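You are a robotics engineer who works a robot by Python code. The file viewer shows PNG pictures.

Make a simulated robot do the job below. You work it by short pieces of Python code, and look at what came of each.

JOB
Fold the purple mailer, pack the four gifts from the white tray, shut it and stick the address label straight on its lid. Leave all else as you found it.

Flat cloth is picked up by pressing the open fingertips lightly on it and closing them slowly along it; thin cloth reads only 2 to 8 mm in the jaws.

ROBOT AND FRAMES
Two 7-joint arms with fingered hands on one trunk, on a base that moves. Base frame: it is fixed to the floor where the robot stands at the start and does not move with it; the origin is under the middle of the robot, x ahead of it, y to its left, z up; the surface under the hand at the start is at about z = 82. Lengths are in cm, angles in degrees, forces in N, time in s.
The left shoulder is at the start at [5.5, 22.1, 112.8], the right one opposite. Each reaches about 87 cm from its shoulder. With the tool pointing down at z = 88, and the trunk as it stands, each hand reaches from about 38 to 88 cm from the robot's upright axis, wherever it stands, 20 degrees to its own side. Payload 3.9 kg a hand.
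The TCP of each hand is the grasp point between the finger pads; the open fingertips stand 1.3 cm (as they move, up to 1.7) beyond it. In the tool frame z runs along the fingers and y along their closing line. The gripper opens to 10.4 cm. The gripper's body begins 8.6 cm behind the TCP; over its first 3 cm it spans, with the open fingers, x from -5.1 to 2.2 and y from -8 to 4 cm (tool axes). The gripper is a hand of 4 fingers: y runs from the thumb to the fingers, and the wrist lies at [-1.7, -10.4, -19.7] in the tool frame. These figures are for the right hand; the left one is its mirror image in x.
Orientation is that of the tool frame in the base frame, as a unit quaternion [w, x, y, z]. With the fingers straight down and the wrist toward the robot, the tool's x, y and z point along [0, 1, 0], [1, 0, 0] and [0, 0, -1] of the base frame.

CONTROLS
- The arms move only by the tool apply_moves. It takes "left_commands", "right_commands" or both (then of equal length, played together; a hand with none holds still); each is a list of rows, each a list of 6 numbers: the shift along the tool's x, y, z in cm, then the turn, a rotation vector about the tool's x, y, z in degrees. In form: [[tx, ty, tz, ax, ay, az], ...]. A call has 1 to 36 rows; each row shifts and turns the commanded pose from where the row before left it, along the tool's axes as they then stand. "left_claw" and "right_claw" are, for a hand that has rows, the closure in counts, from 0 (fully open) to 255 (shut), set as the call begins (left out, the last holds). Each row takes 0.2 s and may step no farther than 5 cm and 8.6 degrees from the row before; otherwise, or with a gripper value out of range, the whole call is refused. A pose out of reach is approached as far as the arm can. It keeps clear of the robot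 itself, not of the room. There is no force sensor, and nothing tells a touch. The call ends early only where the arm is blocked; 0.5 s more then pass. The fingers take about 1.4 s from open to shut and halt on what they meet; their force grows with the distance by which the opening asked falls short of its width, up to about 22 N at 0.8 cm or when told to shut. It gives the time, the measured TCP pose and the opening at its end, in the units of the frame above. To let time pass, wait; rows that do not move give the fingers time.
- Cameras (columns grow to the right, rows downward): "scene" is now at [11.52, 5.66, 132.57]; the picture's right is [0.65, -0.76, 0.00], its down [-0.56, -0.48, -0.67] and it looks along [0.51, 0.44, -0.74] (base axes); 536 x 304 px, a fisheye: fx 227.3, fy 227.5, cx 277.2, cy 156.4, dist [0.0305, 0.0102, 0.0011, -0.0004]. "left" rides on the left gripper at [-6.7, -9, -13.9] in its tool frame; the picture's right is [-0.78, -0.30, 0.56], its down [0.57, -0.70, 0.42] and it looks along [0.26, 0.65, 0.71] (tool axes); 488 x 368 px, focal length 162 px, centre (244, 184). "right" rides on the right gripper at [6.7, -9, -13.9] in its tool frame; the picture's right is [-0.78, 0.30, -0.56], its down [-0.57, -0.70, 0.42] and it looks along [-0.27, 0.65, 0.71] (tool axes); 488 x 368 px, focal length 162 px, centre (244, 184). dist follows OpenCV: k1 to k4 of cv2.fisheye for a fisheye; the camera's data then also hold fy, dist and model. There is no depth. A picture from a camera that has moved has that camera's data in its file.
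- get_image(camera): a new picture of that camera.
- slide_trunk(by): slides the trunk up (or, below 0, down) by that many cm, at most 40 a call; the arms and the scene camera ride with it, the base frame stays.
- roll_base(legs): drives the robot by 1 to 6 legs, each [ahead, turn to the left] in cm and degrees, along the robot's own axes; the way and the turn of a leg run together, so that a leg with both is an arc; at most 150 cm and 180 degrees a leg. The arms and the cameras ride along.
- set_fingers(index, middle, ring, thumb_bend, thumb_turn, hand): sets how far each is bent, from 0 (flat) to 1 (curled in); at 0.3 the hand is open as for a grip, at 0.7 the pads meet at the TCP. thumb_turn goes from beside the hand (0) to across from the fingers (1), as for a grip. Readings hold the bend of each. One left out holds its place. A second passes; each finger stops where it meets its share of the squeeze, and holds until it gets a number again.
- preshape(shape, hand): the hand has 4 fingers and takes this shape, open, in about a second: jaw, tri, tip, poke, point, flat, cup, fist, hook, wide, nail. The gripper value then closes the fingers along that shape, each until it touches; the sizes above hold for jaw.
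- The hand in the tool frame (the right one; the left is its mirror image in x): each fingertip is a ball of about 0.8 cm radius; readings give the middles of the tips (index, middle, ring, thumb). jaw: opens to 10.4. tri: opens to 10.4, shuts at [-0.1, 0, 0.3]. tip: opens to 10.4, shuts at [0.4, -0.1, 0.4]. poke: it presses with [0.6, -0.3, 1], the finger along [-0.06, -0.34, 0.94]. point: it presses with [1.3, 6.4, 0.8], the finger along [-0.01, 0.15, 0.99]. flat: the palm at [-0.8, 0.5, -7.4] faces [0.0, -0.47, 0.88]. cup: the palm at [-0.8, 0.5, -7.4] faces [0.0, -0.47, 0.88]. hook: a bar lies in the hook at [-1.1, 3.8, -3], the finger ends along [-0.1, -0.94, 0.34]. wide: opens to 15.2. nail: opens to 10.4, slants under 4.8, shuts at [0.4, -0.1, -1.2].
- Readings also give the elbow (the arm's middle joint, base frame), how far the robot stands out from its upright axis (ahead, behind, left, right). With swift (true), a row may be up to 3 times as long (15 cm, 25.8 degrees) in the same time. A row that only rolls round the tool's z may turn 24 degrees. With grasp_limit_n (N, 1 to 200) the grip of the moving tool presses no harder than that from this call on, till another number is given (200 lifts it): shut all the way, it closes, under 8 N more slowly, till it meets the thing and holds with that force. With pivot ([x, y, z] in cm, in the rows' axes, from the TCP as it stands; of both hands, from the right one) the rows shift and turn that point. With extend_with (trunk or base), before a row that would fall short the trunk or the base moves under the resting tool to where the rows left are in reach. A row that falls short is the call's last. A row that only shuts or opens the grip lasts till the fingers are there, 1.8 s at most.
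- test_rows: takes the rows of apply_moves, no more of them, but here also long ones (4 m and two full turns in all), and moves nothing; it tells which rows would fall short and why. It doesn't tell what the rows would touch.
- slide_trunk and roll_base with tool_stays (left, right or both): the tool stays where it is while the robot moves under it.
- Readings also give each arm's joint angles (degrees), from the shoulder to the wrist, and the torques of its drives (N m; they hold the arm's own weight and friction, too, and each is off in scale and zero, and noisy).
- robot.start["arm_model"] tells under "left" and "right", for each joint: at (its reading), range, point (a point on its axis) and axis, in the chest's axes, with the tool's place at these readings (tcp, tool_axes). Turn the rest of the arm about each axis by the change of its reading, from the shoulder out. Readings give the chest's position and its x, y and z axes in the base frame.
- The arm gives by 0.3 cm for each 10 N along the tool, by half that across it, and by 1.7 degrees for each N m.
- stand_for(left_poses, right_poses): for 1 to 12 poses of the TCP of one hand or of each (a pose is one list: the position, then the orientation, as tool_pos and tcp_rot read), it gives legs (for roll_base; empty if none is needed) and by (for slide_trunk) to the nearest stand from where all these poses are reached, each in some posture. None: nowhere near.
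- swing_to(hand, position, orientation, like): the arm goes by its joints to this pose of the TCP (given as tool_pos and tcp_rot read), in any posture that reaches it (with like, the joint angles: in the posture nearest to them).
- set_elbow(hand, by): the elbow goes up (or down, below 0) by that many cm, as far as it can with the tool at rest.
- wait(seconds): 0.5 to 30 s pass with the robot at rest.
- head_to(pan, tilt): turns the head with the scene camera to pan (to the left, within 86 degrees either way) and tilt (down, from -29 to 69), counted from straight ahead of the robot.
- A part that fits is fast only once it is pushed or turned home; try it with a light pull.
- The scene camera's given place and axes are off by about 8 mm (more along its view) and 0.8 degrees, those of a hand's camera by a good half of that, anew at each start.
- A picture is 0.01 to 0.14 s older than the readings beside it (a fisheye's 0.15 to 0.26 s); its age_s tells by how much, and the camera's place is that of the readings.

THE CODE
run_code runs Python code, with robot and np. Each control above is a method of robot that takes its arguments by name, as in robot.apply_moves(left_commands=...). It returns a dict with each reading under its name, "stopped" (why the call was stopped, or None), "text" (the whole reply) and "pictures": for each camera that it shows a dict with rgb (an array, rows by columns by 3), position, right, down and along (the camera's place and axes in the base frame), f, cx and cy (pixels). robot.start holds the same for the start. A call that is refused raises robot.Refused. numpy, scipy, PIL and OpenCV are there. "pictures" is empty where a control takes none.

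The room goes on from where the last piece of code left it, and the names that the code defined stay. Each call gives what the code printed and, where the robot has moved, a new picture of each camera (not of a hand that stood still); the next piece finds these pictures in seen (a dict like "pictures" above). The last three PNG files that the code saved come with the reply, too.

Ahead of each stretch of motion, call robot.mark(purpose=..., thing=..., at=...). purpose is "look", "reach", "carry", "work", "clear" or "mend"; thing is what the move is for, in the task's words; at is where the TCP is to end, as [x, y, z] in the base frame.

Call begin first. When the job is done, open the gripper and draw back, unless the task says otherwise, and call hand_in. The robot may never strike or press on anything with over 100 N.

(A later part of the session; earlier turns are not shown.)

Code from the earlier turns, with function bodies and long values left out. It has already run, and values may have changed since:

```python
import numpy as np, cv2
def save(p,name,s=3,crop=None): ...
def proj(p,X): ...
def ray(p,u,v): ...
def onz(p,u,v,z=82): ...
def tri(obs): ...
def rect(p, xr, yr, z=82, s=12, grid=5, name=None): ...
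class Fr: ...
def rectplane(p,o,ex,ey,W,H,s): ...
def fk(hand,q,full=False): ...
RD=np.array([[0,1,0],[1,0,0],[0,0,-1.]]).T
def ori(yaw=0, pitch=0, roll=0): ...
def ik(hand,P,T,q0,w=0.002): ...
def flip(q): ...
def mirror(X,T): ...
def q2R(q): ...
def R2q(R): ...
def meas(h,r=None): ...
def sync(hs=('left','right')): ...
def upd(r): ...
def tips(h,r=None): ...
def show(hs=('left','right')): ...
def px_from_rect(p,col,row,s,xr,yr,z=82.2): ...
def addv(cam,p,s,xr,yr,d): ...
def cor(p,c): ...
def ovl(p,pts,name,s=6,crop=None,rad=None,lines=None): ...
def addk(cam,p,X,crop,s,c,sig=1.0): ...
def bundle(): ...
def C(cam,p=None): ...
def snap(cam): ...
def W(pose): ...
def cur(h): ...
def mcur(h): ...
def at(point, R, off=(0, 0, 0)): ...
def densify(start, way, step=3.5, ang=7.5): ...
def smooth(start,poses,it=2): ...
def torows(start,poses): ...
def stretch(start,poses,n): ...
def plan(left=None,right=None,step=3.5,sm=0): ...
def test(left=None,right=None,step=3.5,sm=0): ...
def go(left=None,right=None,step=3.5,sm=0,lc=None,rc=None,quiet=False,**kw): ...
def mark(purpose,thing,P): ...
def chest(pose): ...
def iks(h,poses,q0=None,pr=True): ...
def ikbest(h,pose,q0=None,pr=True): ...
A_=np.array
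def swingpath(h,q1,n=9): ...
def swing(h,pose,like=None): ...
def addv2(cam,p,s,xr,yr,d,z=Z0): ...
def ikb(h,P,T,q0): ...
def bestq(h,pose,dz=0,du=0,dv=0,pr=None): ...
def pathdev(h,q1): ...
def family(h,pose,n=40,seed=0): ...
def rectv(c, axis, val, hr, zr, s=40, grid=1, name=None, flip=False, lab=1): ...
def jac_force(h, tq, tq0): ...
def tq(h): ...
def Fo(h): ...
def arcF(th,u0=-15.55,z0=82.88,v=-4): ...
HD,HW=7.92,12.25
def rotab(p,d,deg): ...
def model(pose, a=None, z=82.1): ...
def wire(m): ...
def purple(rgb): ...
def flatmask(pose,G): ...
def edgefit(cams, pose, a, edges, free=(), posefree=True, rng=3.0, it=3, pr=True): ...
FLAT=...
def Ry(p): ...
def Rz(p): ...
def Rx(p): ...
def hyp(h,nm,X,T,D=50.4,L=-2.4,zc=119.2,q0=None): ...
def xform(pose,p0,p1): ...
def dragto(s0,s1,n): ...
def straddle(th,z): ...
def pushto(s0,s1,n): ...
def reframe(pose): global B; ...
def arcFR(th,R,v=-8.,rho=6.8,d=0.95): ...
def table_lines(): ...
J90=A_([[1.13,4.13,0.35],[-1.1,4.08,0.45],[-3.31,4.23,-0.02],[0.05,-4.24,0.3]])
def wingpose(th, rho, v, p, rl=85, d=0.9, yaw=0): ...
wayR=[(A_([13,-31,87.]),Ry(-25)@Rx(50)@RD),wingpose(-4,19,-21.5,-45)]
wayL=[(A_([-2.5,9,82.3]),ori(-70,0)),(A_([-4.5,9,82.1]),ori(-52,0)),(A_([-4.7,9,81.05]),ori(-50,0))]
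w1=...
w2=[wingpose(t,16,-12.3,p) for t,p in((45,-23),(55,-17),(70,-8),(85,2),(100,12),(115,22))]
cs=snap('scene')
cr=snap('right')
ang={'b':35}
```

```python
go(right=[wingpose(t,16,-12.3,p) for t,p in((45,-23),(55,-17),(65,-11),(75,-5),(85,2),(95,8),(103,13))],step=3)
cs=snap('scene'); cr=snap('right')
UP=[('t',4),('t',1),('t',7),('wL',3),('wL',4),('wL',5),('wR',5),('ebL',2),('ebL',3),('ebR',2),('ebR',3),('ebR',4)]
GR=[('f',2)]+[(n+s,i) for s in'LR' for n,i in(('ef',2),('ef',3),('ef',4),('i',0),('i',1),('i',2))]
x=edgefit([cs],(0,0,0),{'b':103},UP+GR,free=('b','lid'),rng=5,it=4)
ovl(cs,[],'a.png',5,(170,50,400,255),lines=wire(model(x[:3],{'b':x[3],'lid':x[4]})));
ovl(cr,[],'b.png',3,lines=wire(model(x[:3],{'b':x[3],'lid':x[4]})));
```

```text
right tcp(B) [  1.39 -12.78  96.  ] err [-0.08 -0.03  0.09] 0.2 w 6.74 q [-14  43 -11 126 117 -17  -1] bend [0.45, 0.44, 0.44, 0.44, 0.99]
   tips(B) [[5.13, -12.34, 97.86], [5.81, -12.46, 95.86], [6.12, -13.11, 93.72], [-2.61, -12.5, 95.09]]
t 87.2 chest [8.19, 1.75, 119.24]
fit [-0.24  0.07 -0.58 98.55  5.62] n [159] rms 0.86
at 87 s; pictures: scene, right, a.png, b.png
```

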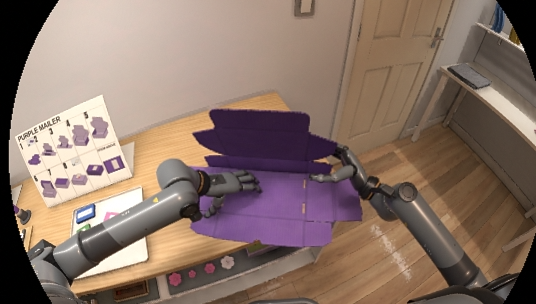

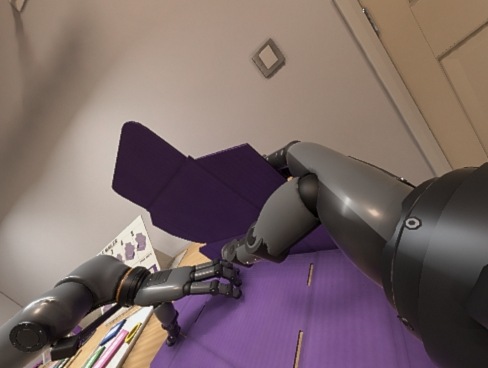

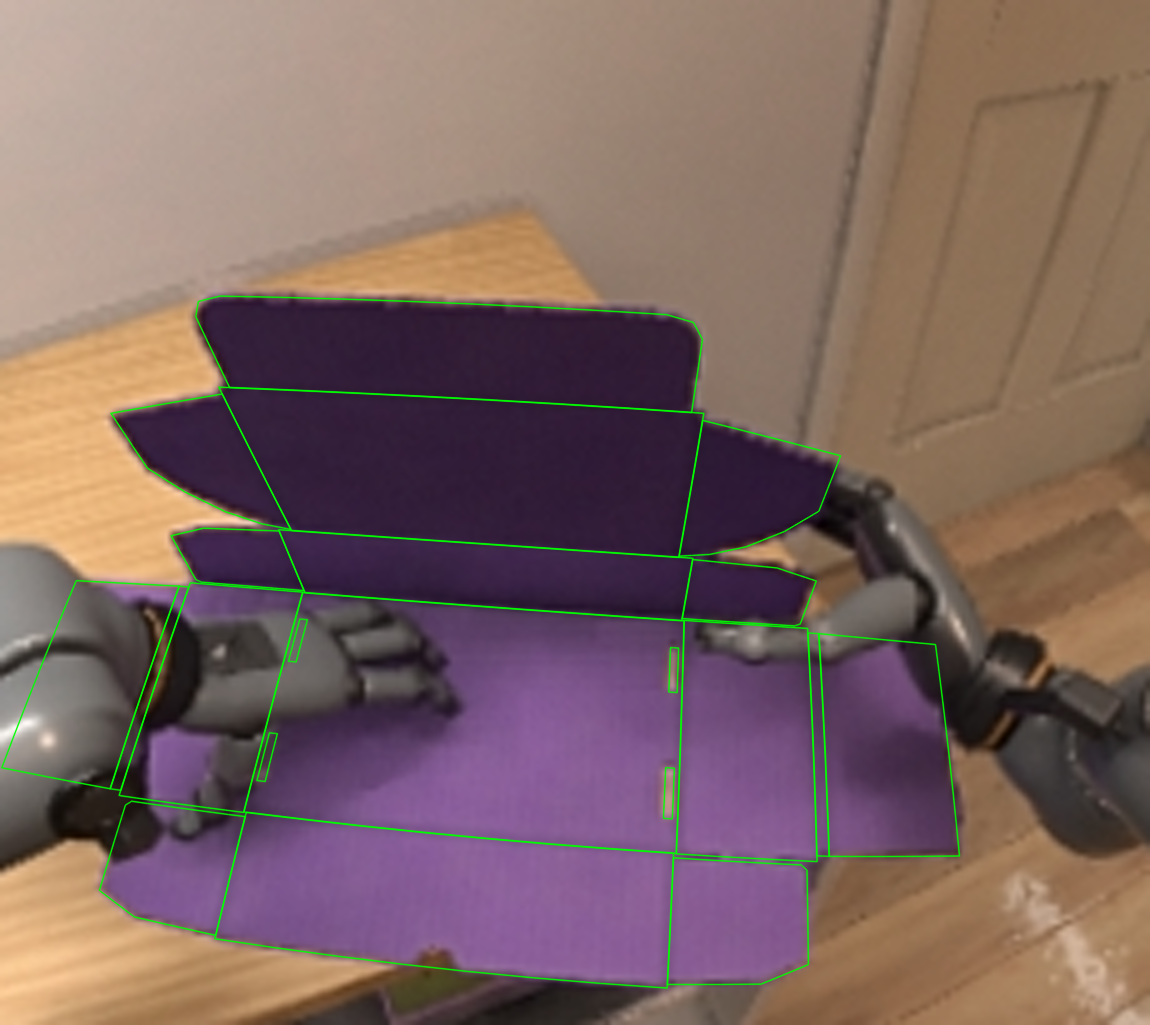

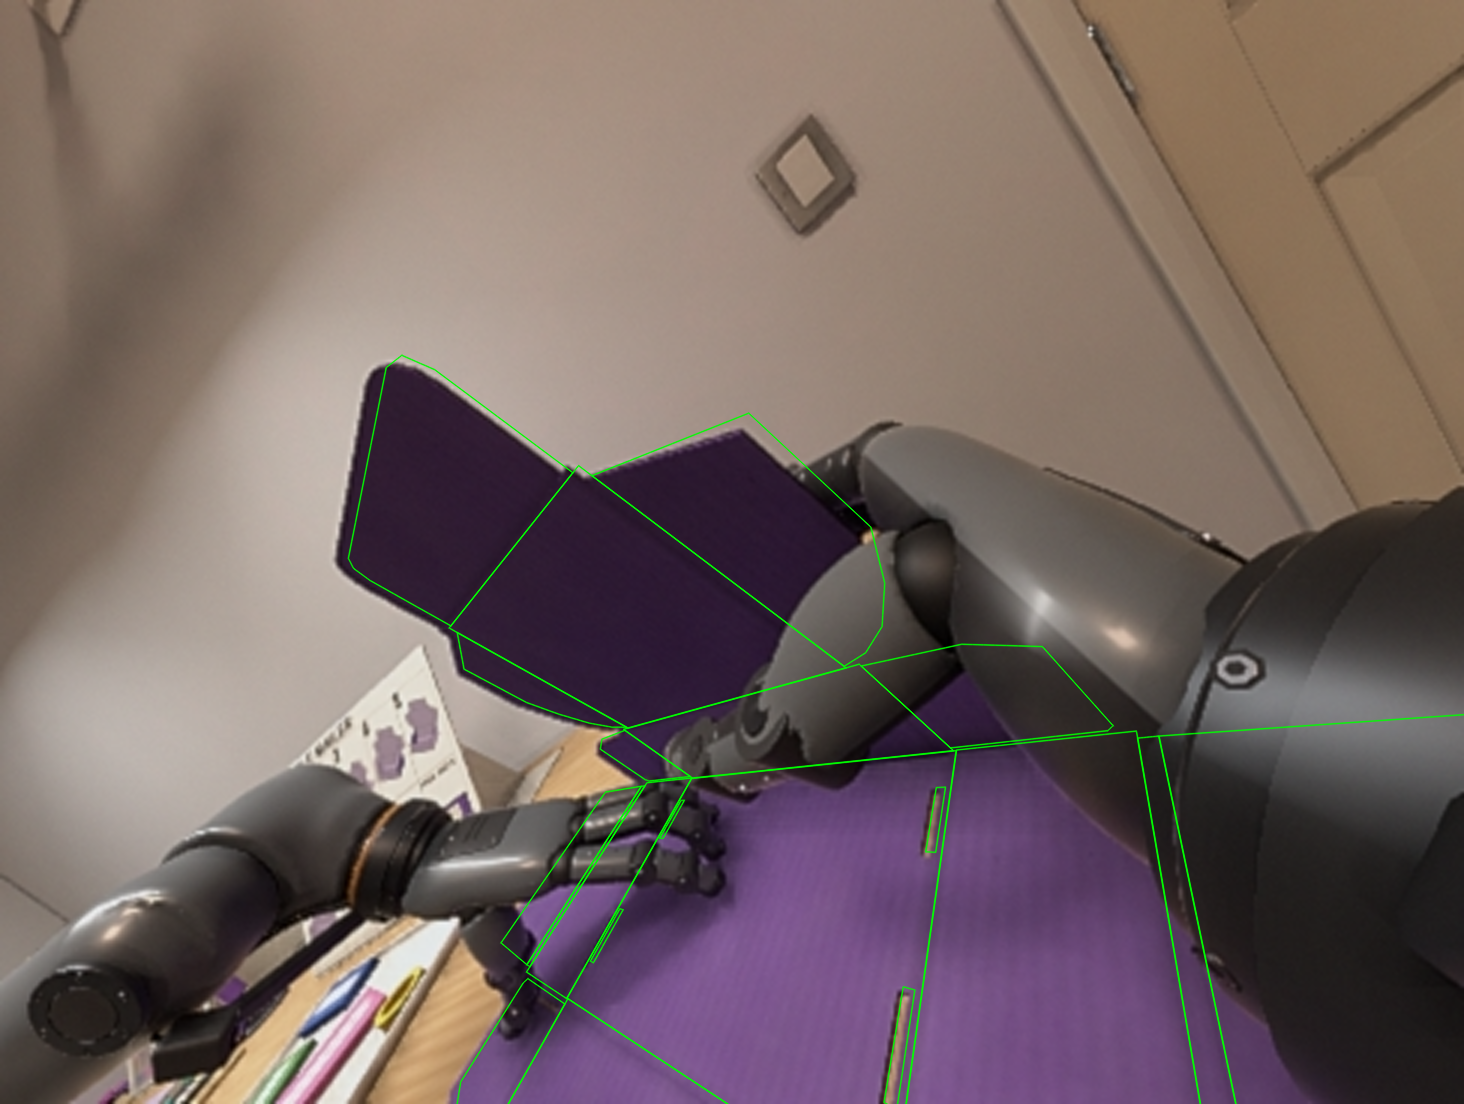

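```python
go(right=[wingpose(110,16,-12.3,17)],quiet=True)
x=edgefit([snap('scene')],x[:3],{'b':104,'lid':6},UP+GR,free=('b','lid'),rng=5,it=4)
go(right=[wingpose(100,16,-12.3,13),wingpose(82,16,-12.6,5)],step=2)
cs=snap('scene'); cr=snap('right')
x=edgefit([cs],x[:3],{'b':88,'lid':1},UP+GR,free=('b','lid'),rng=7,it=6)
ovl(cs,[],'a.png',5,(170,50,400,255),lines=wire(model(x[:3],{'b':x[3],'lid':x[4]})));
ovl(cr,[],'b.png',3,lines=wire(model(x[:3],{'b':x[3],'lid':x[4]})));
```

```text
fit [ -0.3    0.12  -0.68 106.37   3.28] n [145] rms 0.86
right tcp(B) [  6.85 -12.99  96.44] err [-0.17  0.06  0.07] 0.2 w 6.79 q [ -1  54 -20 120 115 -10  17] bend [0.44, 0.44, 0.44, 0.44, 0.99]
   tips(B) [[10.93, -12.49, 97.86], [11.2, -12.65, 95.69], [11.21, -13.32, 93.49], [2.75, -12.73, 96.09]]
t 90.1 chest [8.19, 1.73, 119.24]
fit [-0.34  0.04 -0.5  82.78 -4.26] n [188] rms 0.94
at 90 s; pictures: scene, right, a.png, b.png
```

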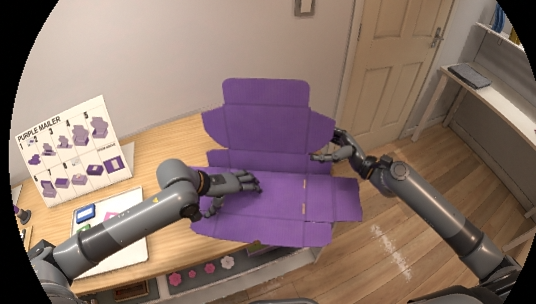

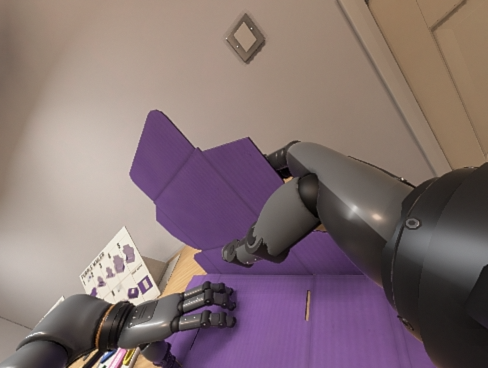

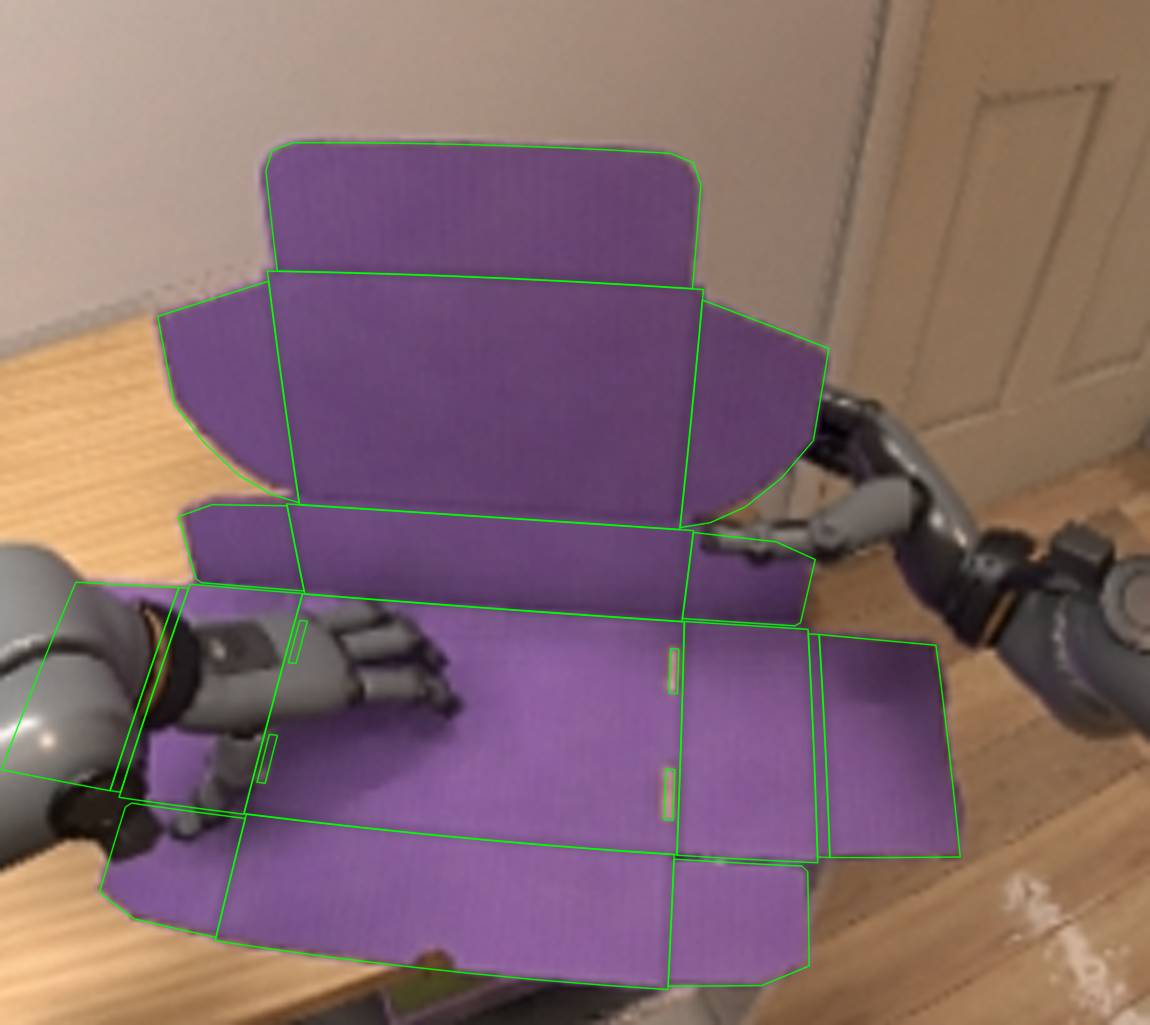

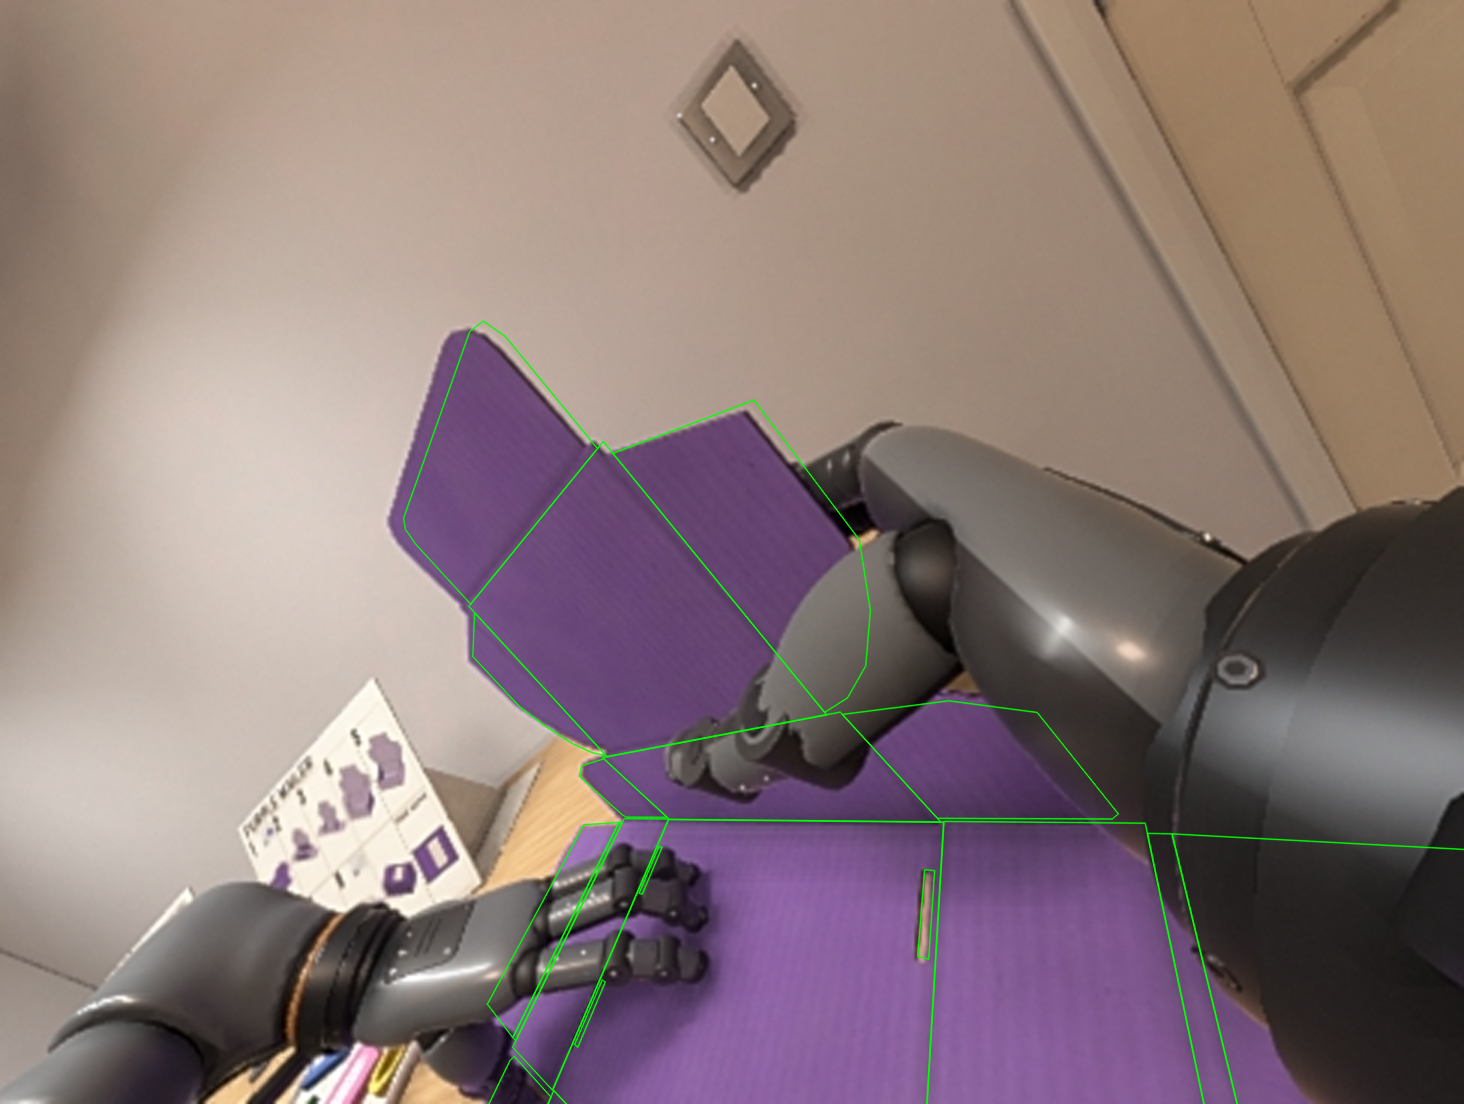

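```python
mark('clear','back wall of the purple mailer',wingpose(58,16,-13,-12)[0])
go(right=[wingpose(70,16,-12.8,-3),wingpose(58,16,-13,-12)],step=2)
cs=snap('scene'); cr=snap('right')
x=edgefit([cs,cr],x[:3],{'b':68,'lid':0},UP+GR,free=('b','lid','t','wR'),rng=9,it=8)
aa=dict(zip(('b','lid','t','wR'),x[3:]))
ovl(cs,[],'a.png',5,(170,50,400,255),lines=wire(model(x[:3],aa)));
ovl(cr,[],'b.png',3,lines=wire(model(x[:3],aa)));
```

```text
right tcp(B) [ 12.78 -13.53  95.17] err [-0.11 -0.08  0.19] 0.2 w 6.65 q [ 22  66 -40 111 121  -6  39] bend [0.44, 0.44, 0.44, 0.44, 0.99]
   tips(B) [[17.05, -13.05, 95.37], [16.72, -13.19, 93.18], [16.09, -13.86, 91.07], [8.76, -13.26, 96.04]]
t 91.4 chest [8.17, 1.74, 119.24]
fit [-0.32 -0.03 -0.23 57.69 -0.83  1.29 19.19] n [193, 50] rms 0.96
at 91 s; pictures: scene, right, a.png, b.png
```

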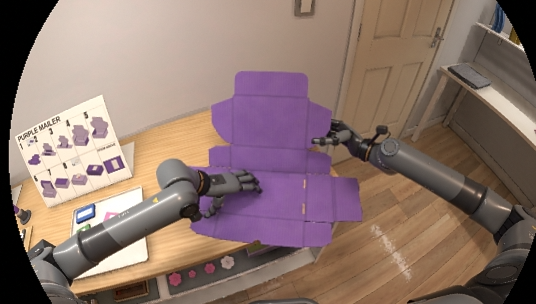

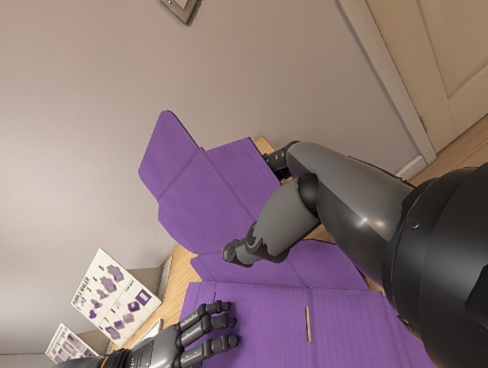

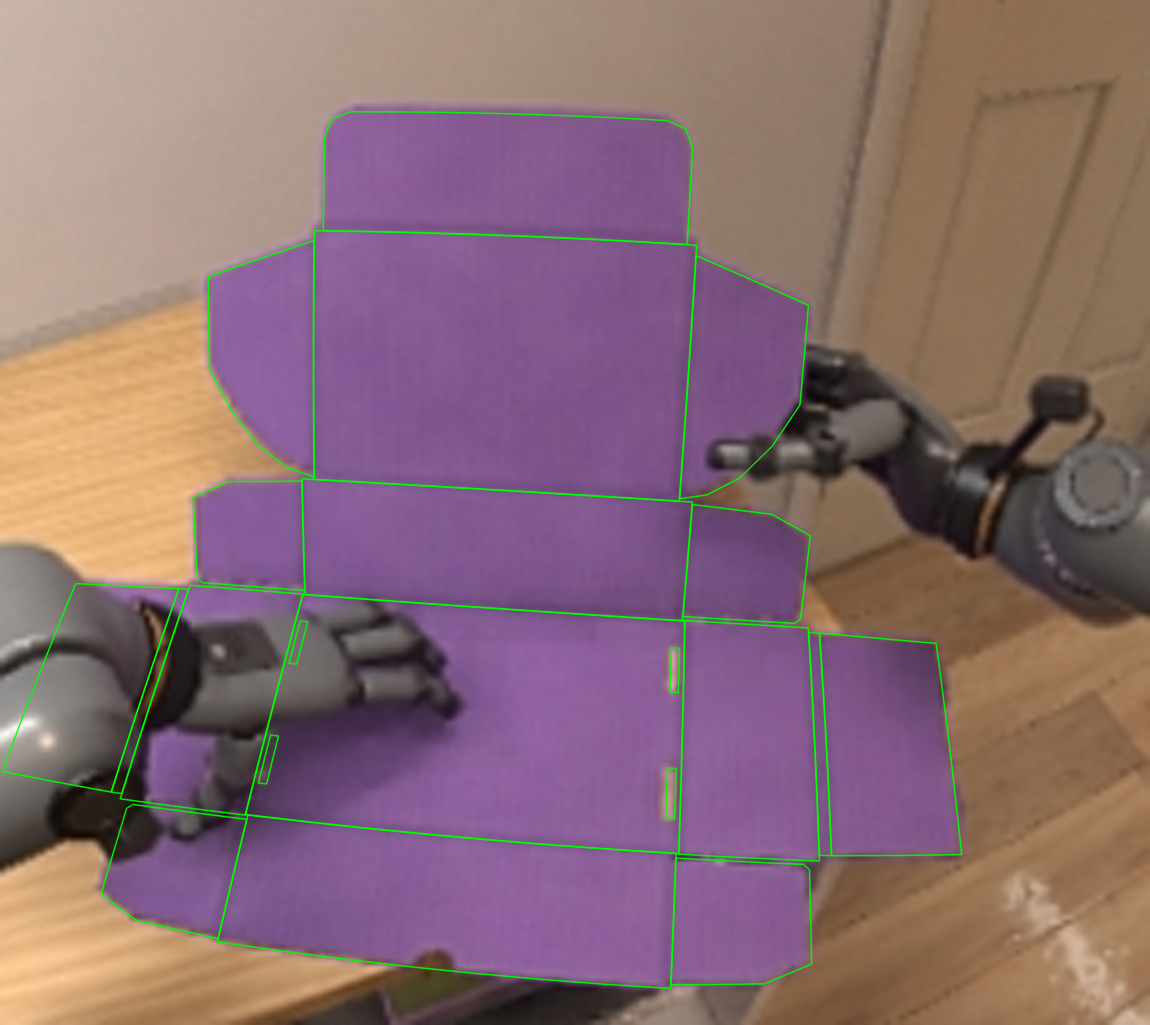

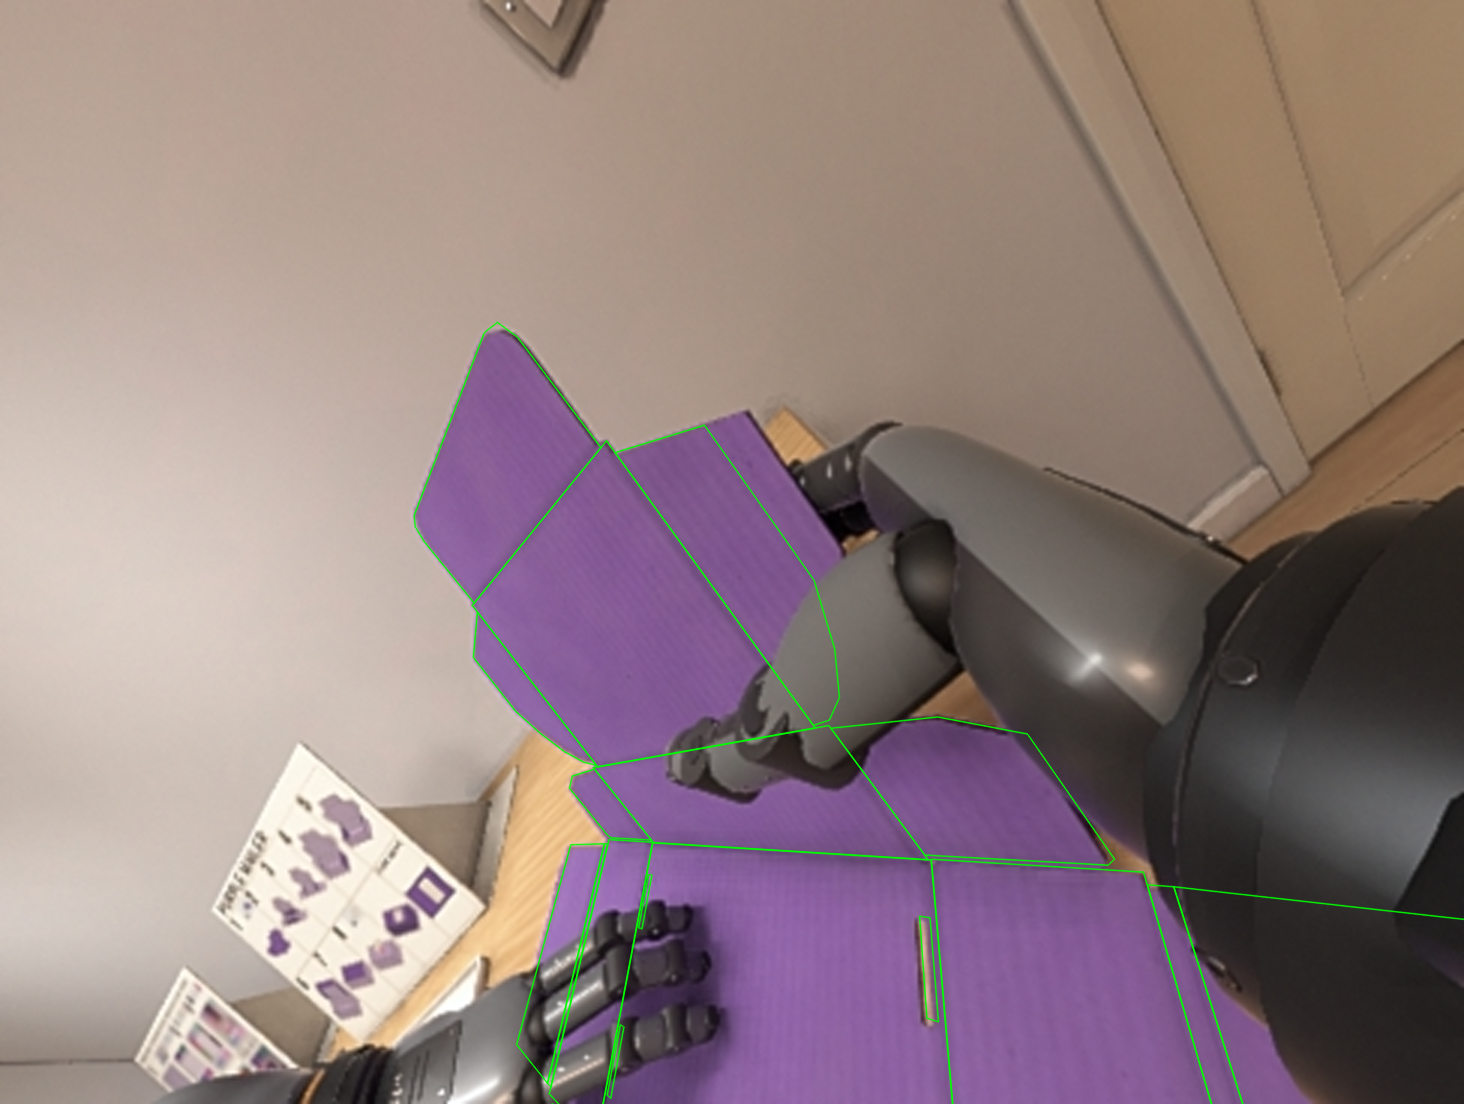

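```python
Pl,Rl=cur('left')
wayL=[(A_([-4.5,10,83.]),Rl),(A_([-1,27,83.]),ori(-85,0)),(A_([-1,30.3,82.2]),ori(-88,0)),(A_([-1,30.3,80.9]),ori(-88,0),0.7)]
wayR=[wingpose(t,15.5,-12.3,p,rl) for t,p,rl in((70,-6,85),(85,2,85),(100,8,83),(112,13,80),(124,18,77),(136,24,75))]
print(wayR[-1][0]+np.vstack([J90,[-1.7,-10.4,-19.7],[-5,-6,-12]])@wayR[-1][1].T)
test(left=wayL); test(right=wayR)
mark('reach','purple mailer (hold its left wall panel)',wayL[-1][0])
go(left=wayL,sm=0)
mark('work','back wall of the purple mailer',wayR[-1][0])
go(right=wayR,step=3)
cs=snap('scene'); cr=snap('right')
x=edgefit([cs,cr],x[:3],{'b':130,'lid':5},UP+GR,free=('b','lid'),rng=7,it=6)
aa=dict(zip(('b','lid'),x[3:]))
ovl(cs,[],'a.png',5,(170,70,400,255),lines=wire(model(x[:3],aa)));
ovl(cr,[],'b.png',3,lines=wire(model(x[:3],aa)));
```

```text
[[ -1.58 -12.3   94.58]
 [ -0.74 -12.78  92.57]
 [  0.22 -13.81  90.79]
 [ -8.81 -12.63  90.23]
 [-15.85 -32.4   90.91]
 [ -9.72 -25.82  87.97]]
9 rows: every row is in reach
left fingertips at the last pose, as now bent (base frame): [[55.8, 30.5, 82.3], [58.4, 30.3, 82.2], [61.0, 30.3, 82.6], [57.9, 47.1, 82.3]]
8 rows: every row is in reach
right fingertips at the last pose, as now bent (base frame): [[54.0, -3.6, 94.6], [54.9, -4.2, 92.7], [55.6, -5.2, 90.8], [46.9, -3.5, 90.3]]
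left tcp(B) [-0.94 30.21 81.42] err [ 0.06 -0.09  0.52] 1.3 w 15.15 q [ 30  63 -35  84 108 -78 -85] bend [0.14, 0.15, 0.13, 0.0, 0.96]
   tips(B) [[-2.2, 21.83, 82.97], [0.42, 21.8, 83.16], [3.06, 22.04, 83.28], [-1.22, 38.63, 82.76]]
t 93.5 chest [8.19, 1.74, 119.25]
right tcp(B) [ -5.03 -12.89  92.24] err [-0.09  0.04  0.26] 0.3 w 6.67 q [-30  31  -9 132 110 -24 -22] bend [0.45, 0.44, 0.43, 0.44, 0.99]
   tips(B) [[-1.68, -12.22, 94.84], [-0.66, -12.75, 92.94], [0.22, -13.72, 91.1], [-8.76, -12.62, 90.51]]
t 95.8 chest [8.15, 1.68, 119.24]
fit [ -2.47   0.78  -4.97 105.64  36.79] n [111, 61] rms 1.57
at 96 s; pictures: scene, right, left, a.png, b.png
```

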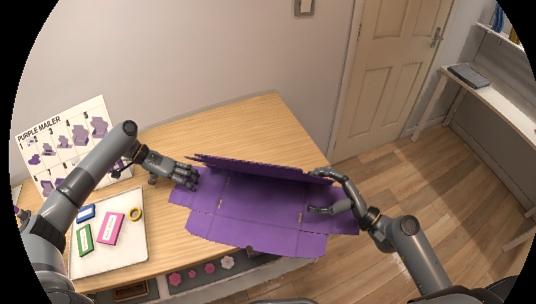

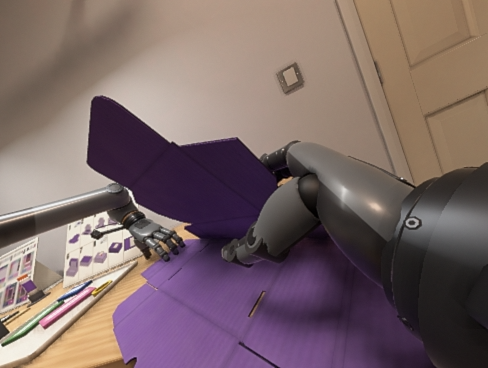

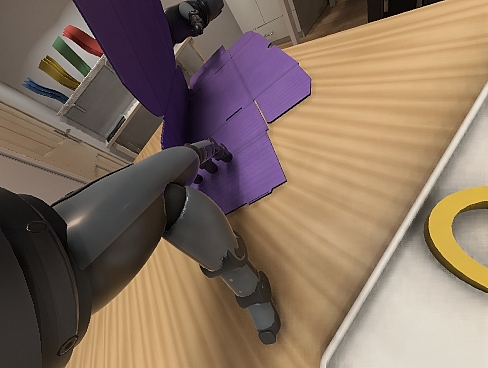

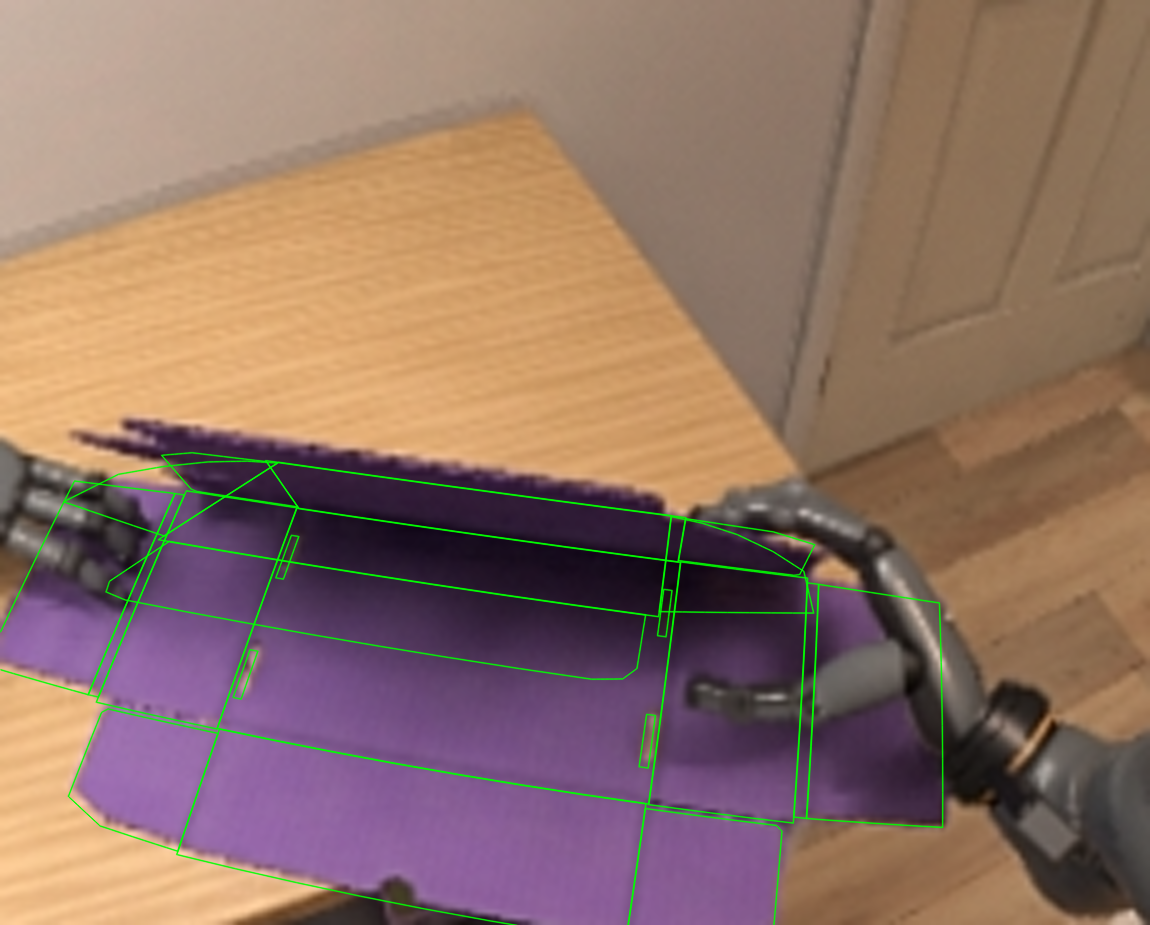

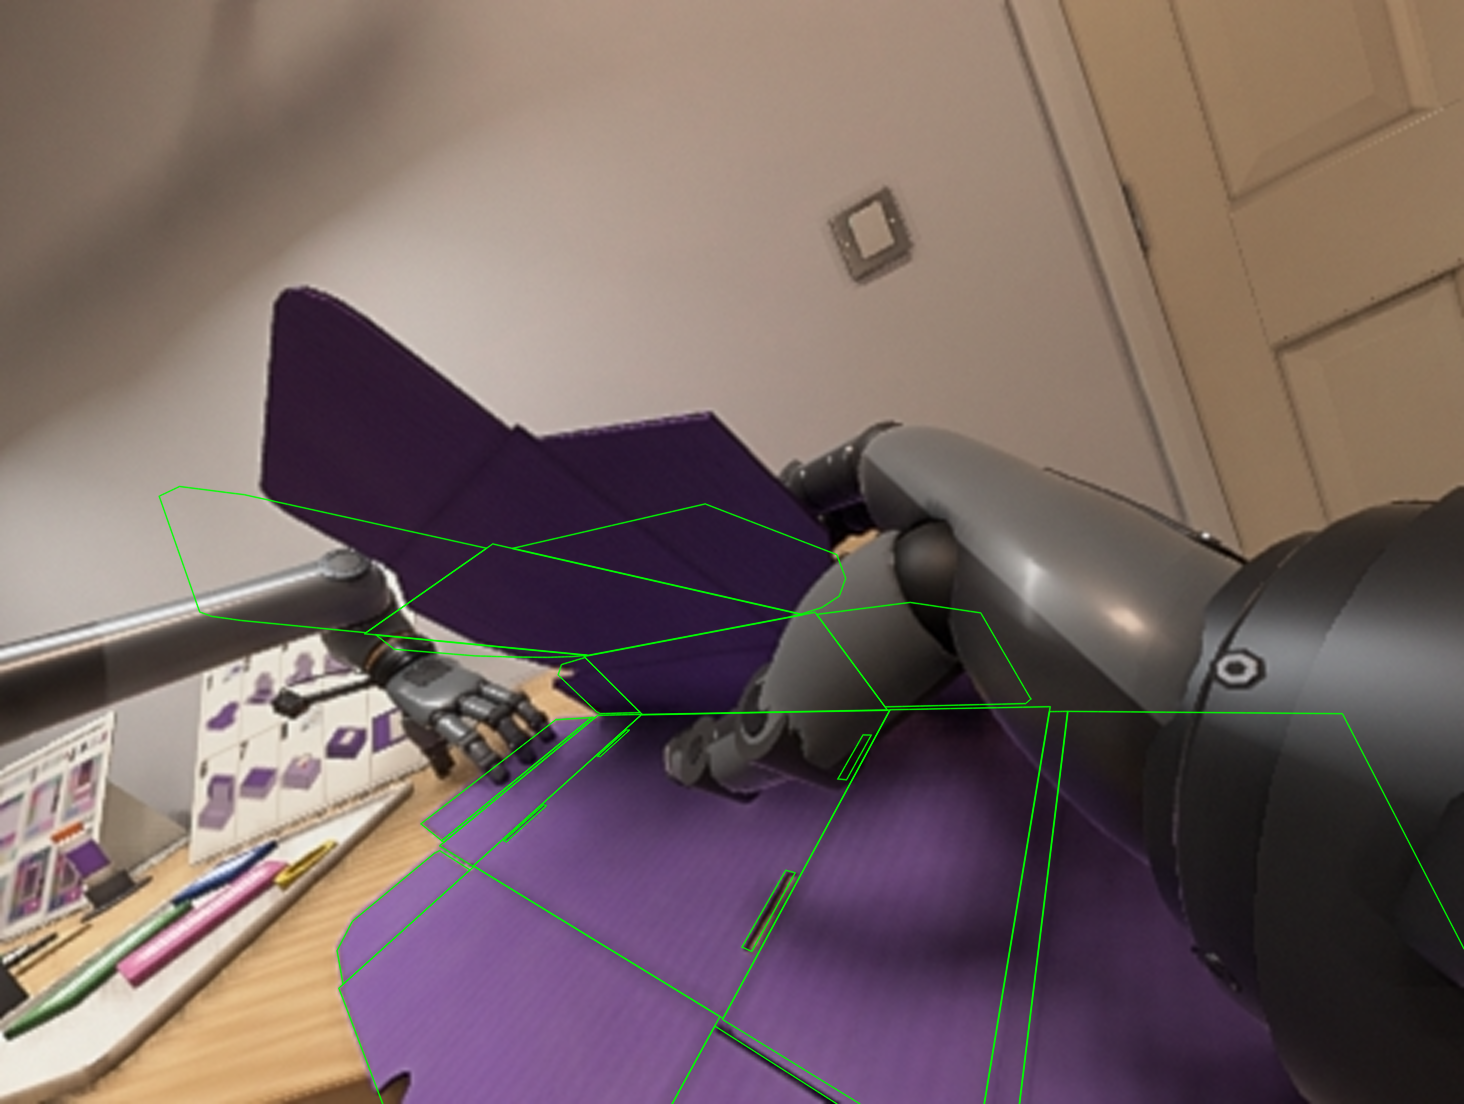

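```python
from scipy.optimize import minimize
def render(c,m,s=2):
    H,Wd=c['rgb'].shape[:2]; im=np.zeros((H*s,Wd*s),np.uint8); o=np.asarray(c['position']); al=np.asarray(c['along'])
    for n,p in m.items():
        if n.startswith('sl'): continue
        if c.get('model')=='fisheye':
            q=np.concatenate([np.linspace(p[i],p[(i+1)%len(p)],4,endpoint=False) for i in range(len(p))])
        else:
            d=(p-o)@al-1.0; q=[]
            for i in range(len(p)):
                j=(i+1)%len(p)
                if d[i]>0: q.append(p[i])
                if d[i]*d[j]<0: q.append(p[i]+(p[j]-p[i])*d[i]/(d[i]-d[j]))
            if len(q)<3: continue
            q=np.array(q)
        uv=(proj(c,q)+.5)*s-.5
        cv2.fillPoly(im,[np.round(uv*8).astype(np.int32)],255,cv2.LINE_8,3)
    return cv2.resize(im,(Wd,H),interpolation=cv2.INTER_AREA)/255.
def masks(c,m0):
    rgb=cv2.GaussianBlur(c['rgb'],(0,0),0.6); pm=purple(rgb); val=rgb.max(2)
    near=cv2.dilate((render(c,m0)>0).astype(np.uint8),np.ones((61,61),np.uint8))>0
    r,g,b=[rgb[...,i].astype(float) for i in range(3)]
    fg=(pm>0.13)&(val>30)&near; bg=(pm<0.0)&(r-b>10)&(val>75)&near
    return fg,bg
def silfit(cams,pose,a,free,posefree=True,pr=True,steps=(4,2,1,.5,.25)):
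    x=np.r_[pose,[a.get(k,0.) for k in free]].astype(float)
    def md(x):
        aa=dict(a); aa.update(zip(free,x[3:])); return model(x[:3],aa)
    MS=[masks(c,md(x)) for c in cams]
    def cost(x):
        m=md(x); t=0
        for c,(fg,bg) in zip(cams,MS):
            r=render(c,m); w=3 if c.get('model') else 1; t+=w*((1-r)[fg].sum()+r[bg].sum())
        return t
    sc=np.r_[[.25,.25,.6],[2.]*len(free)]; idx=list(range(0 if posefree else 3,len(x))); best=cost(x)
    dirs=[np.eye(len(x))[i] for i in idx]
    for k1,k2 in (('b','lid'),('lid','t'),('oR','iR'),('oL','iL')):
        if k1 in free and k2 in free: d=np.zeros(len(x)); d[3+free.index(k1)]=1; d[3+free.index(k2)]=-1.4; dirs.append(d)
    for st in steps:
        for rep in range(12):
            imp=False
            for d in dirs:
                for sg in(1,-1):
                    while True:
                        y=x+sg*st*sc*d; cy=cost(y)
                        if cy<best-0.3: x,best,imp=y,cy,True
                        else: break
            if not imp: break
    aa=dict(a); aa.update(zip(free,x[3:].round(1)))
    if pr: print('pose',x[:3].round(2),{k:float(aa[k]) for k in free},'cost',round(best))
    return x[:3],aa
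def look(cams,pose,aa,crop=(150,50,400,275),extra=None):
    for c,n in zip(cams,'abc'):
        L=wire(model(pose,aa))+(extra or [])
        ovl(c,[],n+'.png',5,crop,lines=L) if c.get('model') else ovl(c,[],n+'.png',2.5,lines=L)
cl=snap('left')
import time; t_=time.time()
bp,aa=silfit([cs,cr,cl],(-2.5,0.8,-5),{'b':115,'lid':10},('b','lid','t','wR')); print(time.time()-t_)
look([cs,cr,cl],bp,aa)
```

```text
pose [-2.25  0.43 -5.6 ] {'b': 117.0, 'lid': 5.2, 't': -1.7, 'wR': 5.0} cost 1933
3.3919668197631836
at 96 s; pictures: a.png, b.png, c.png
```

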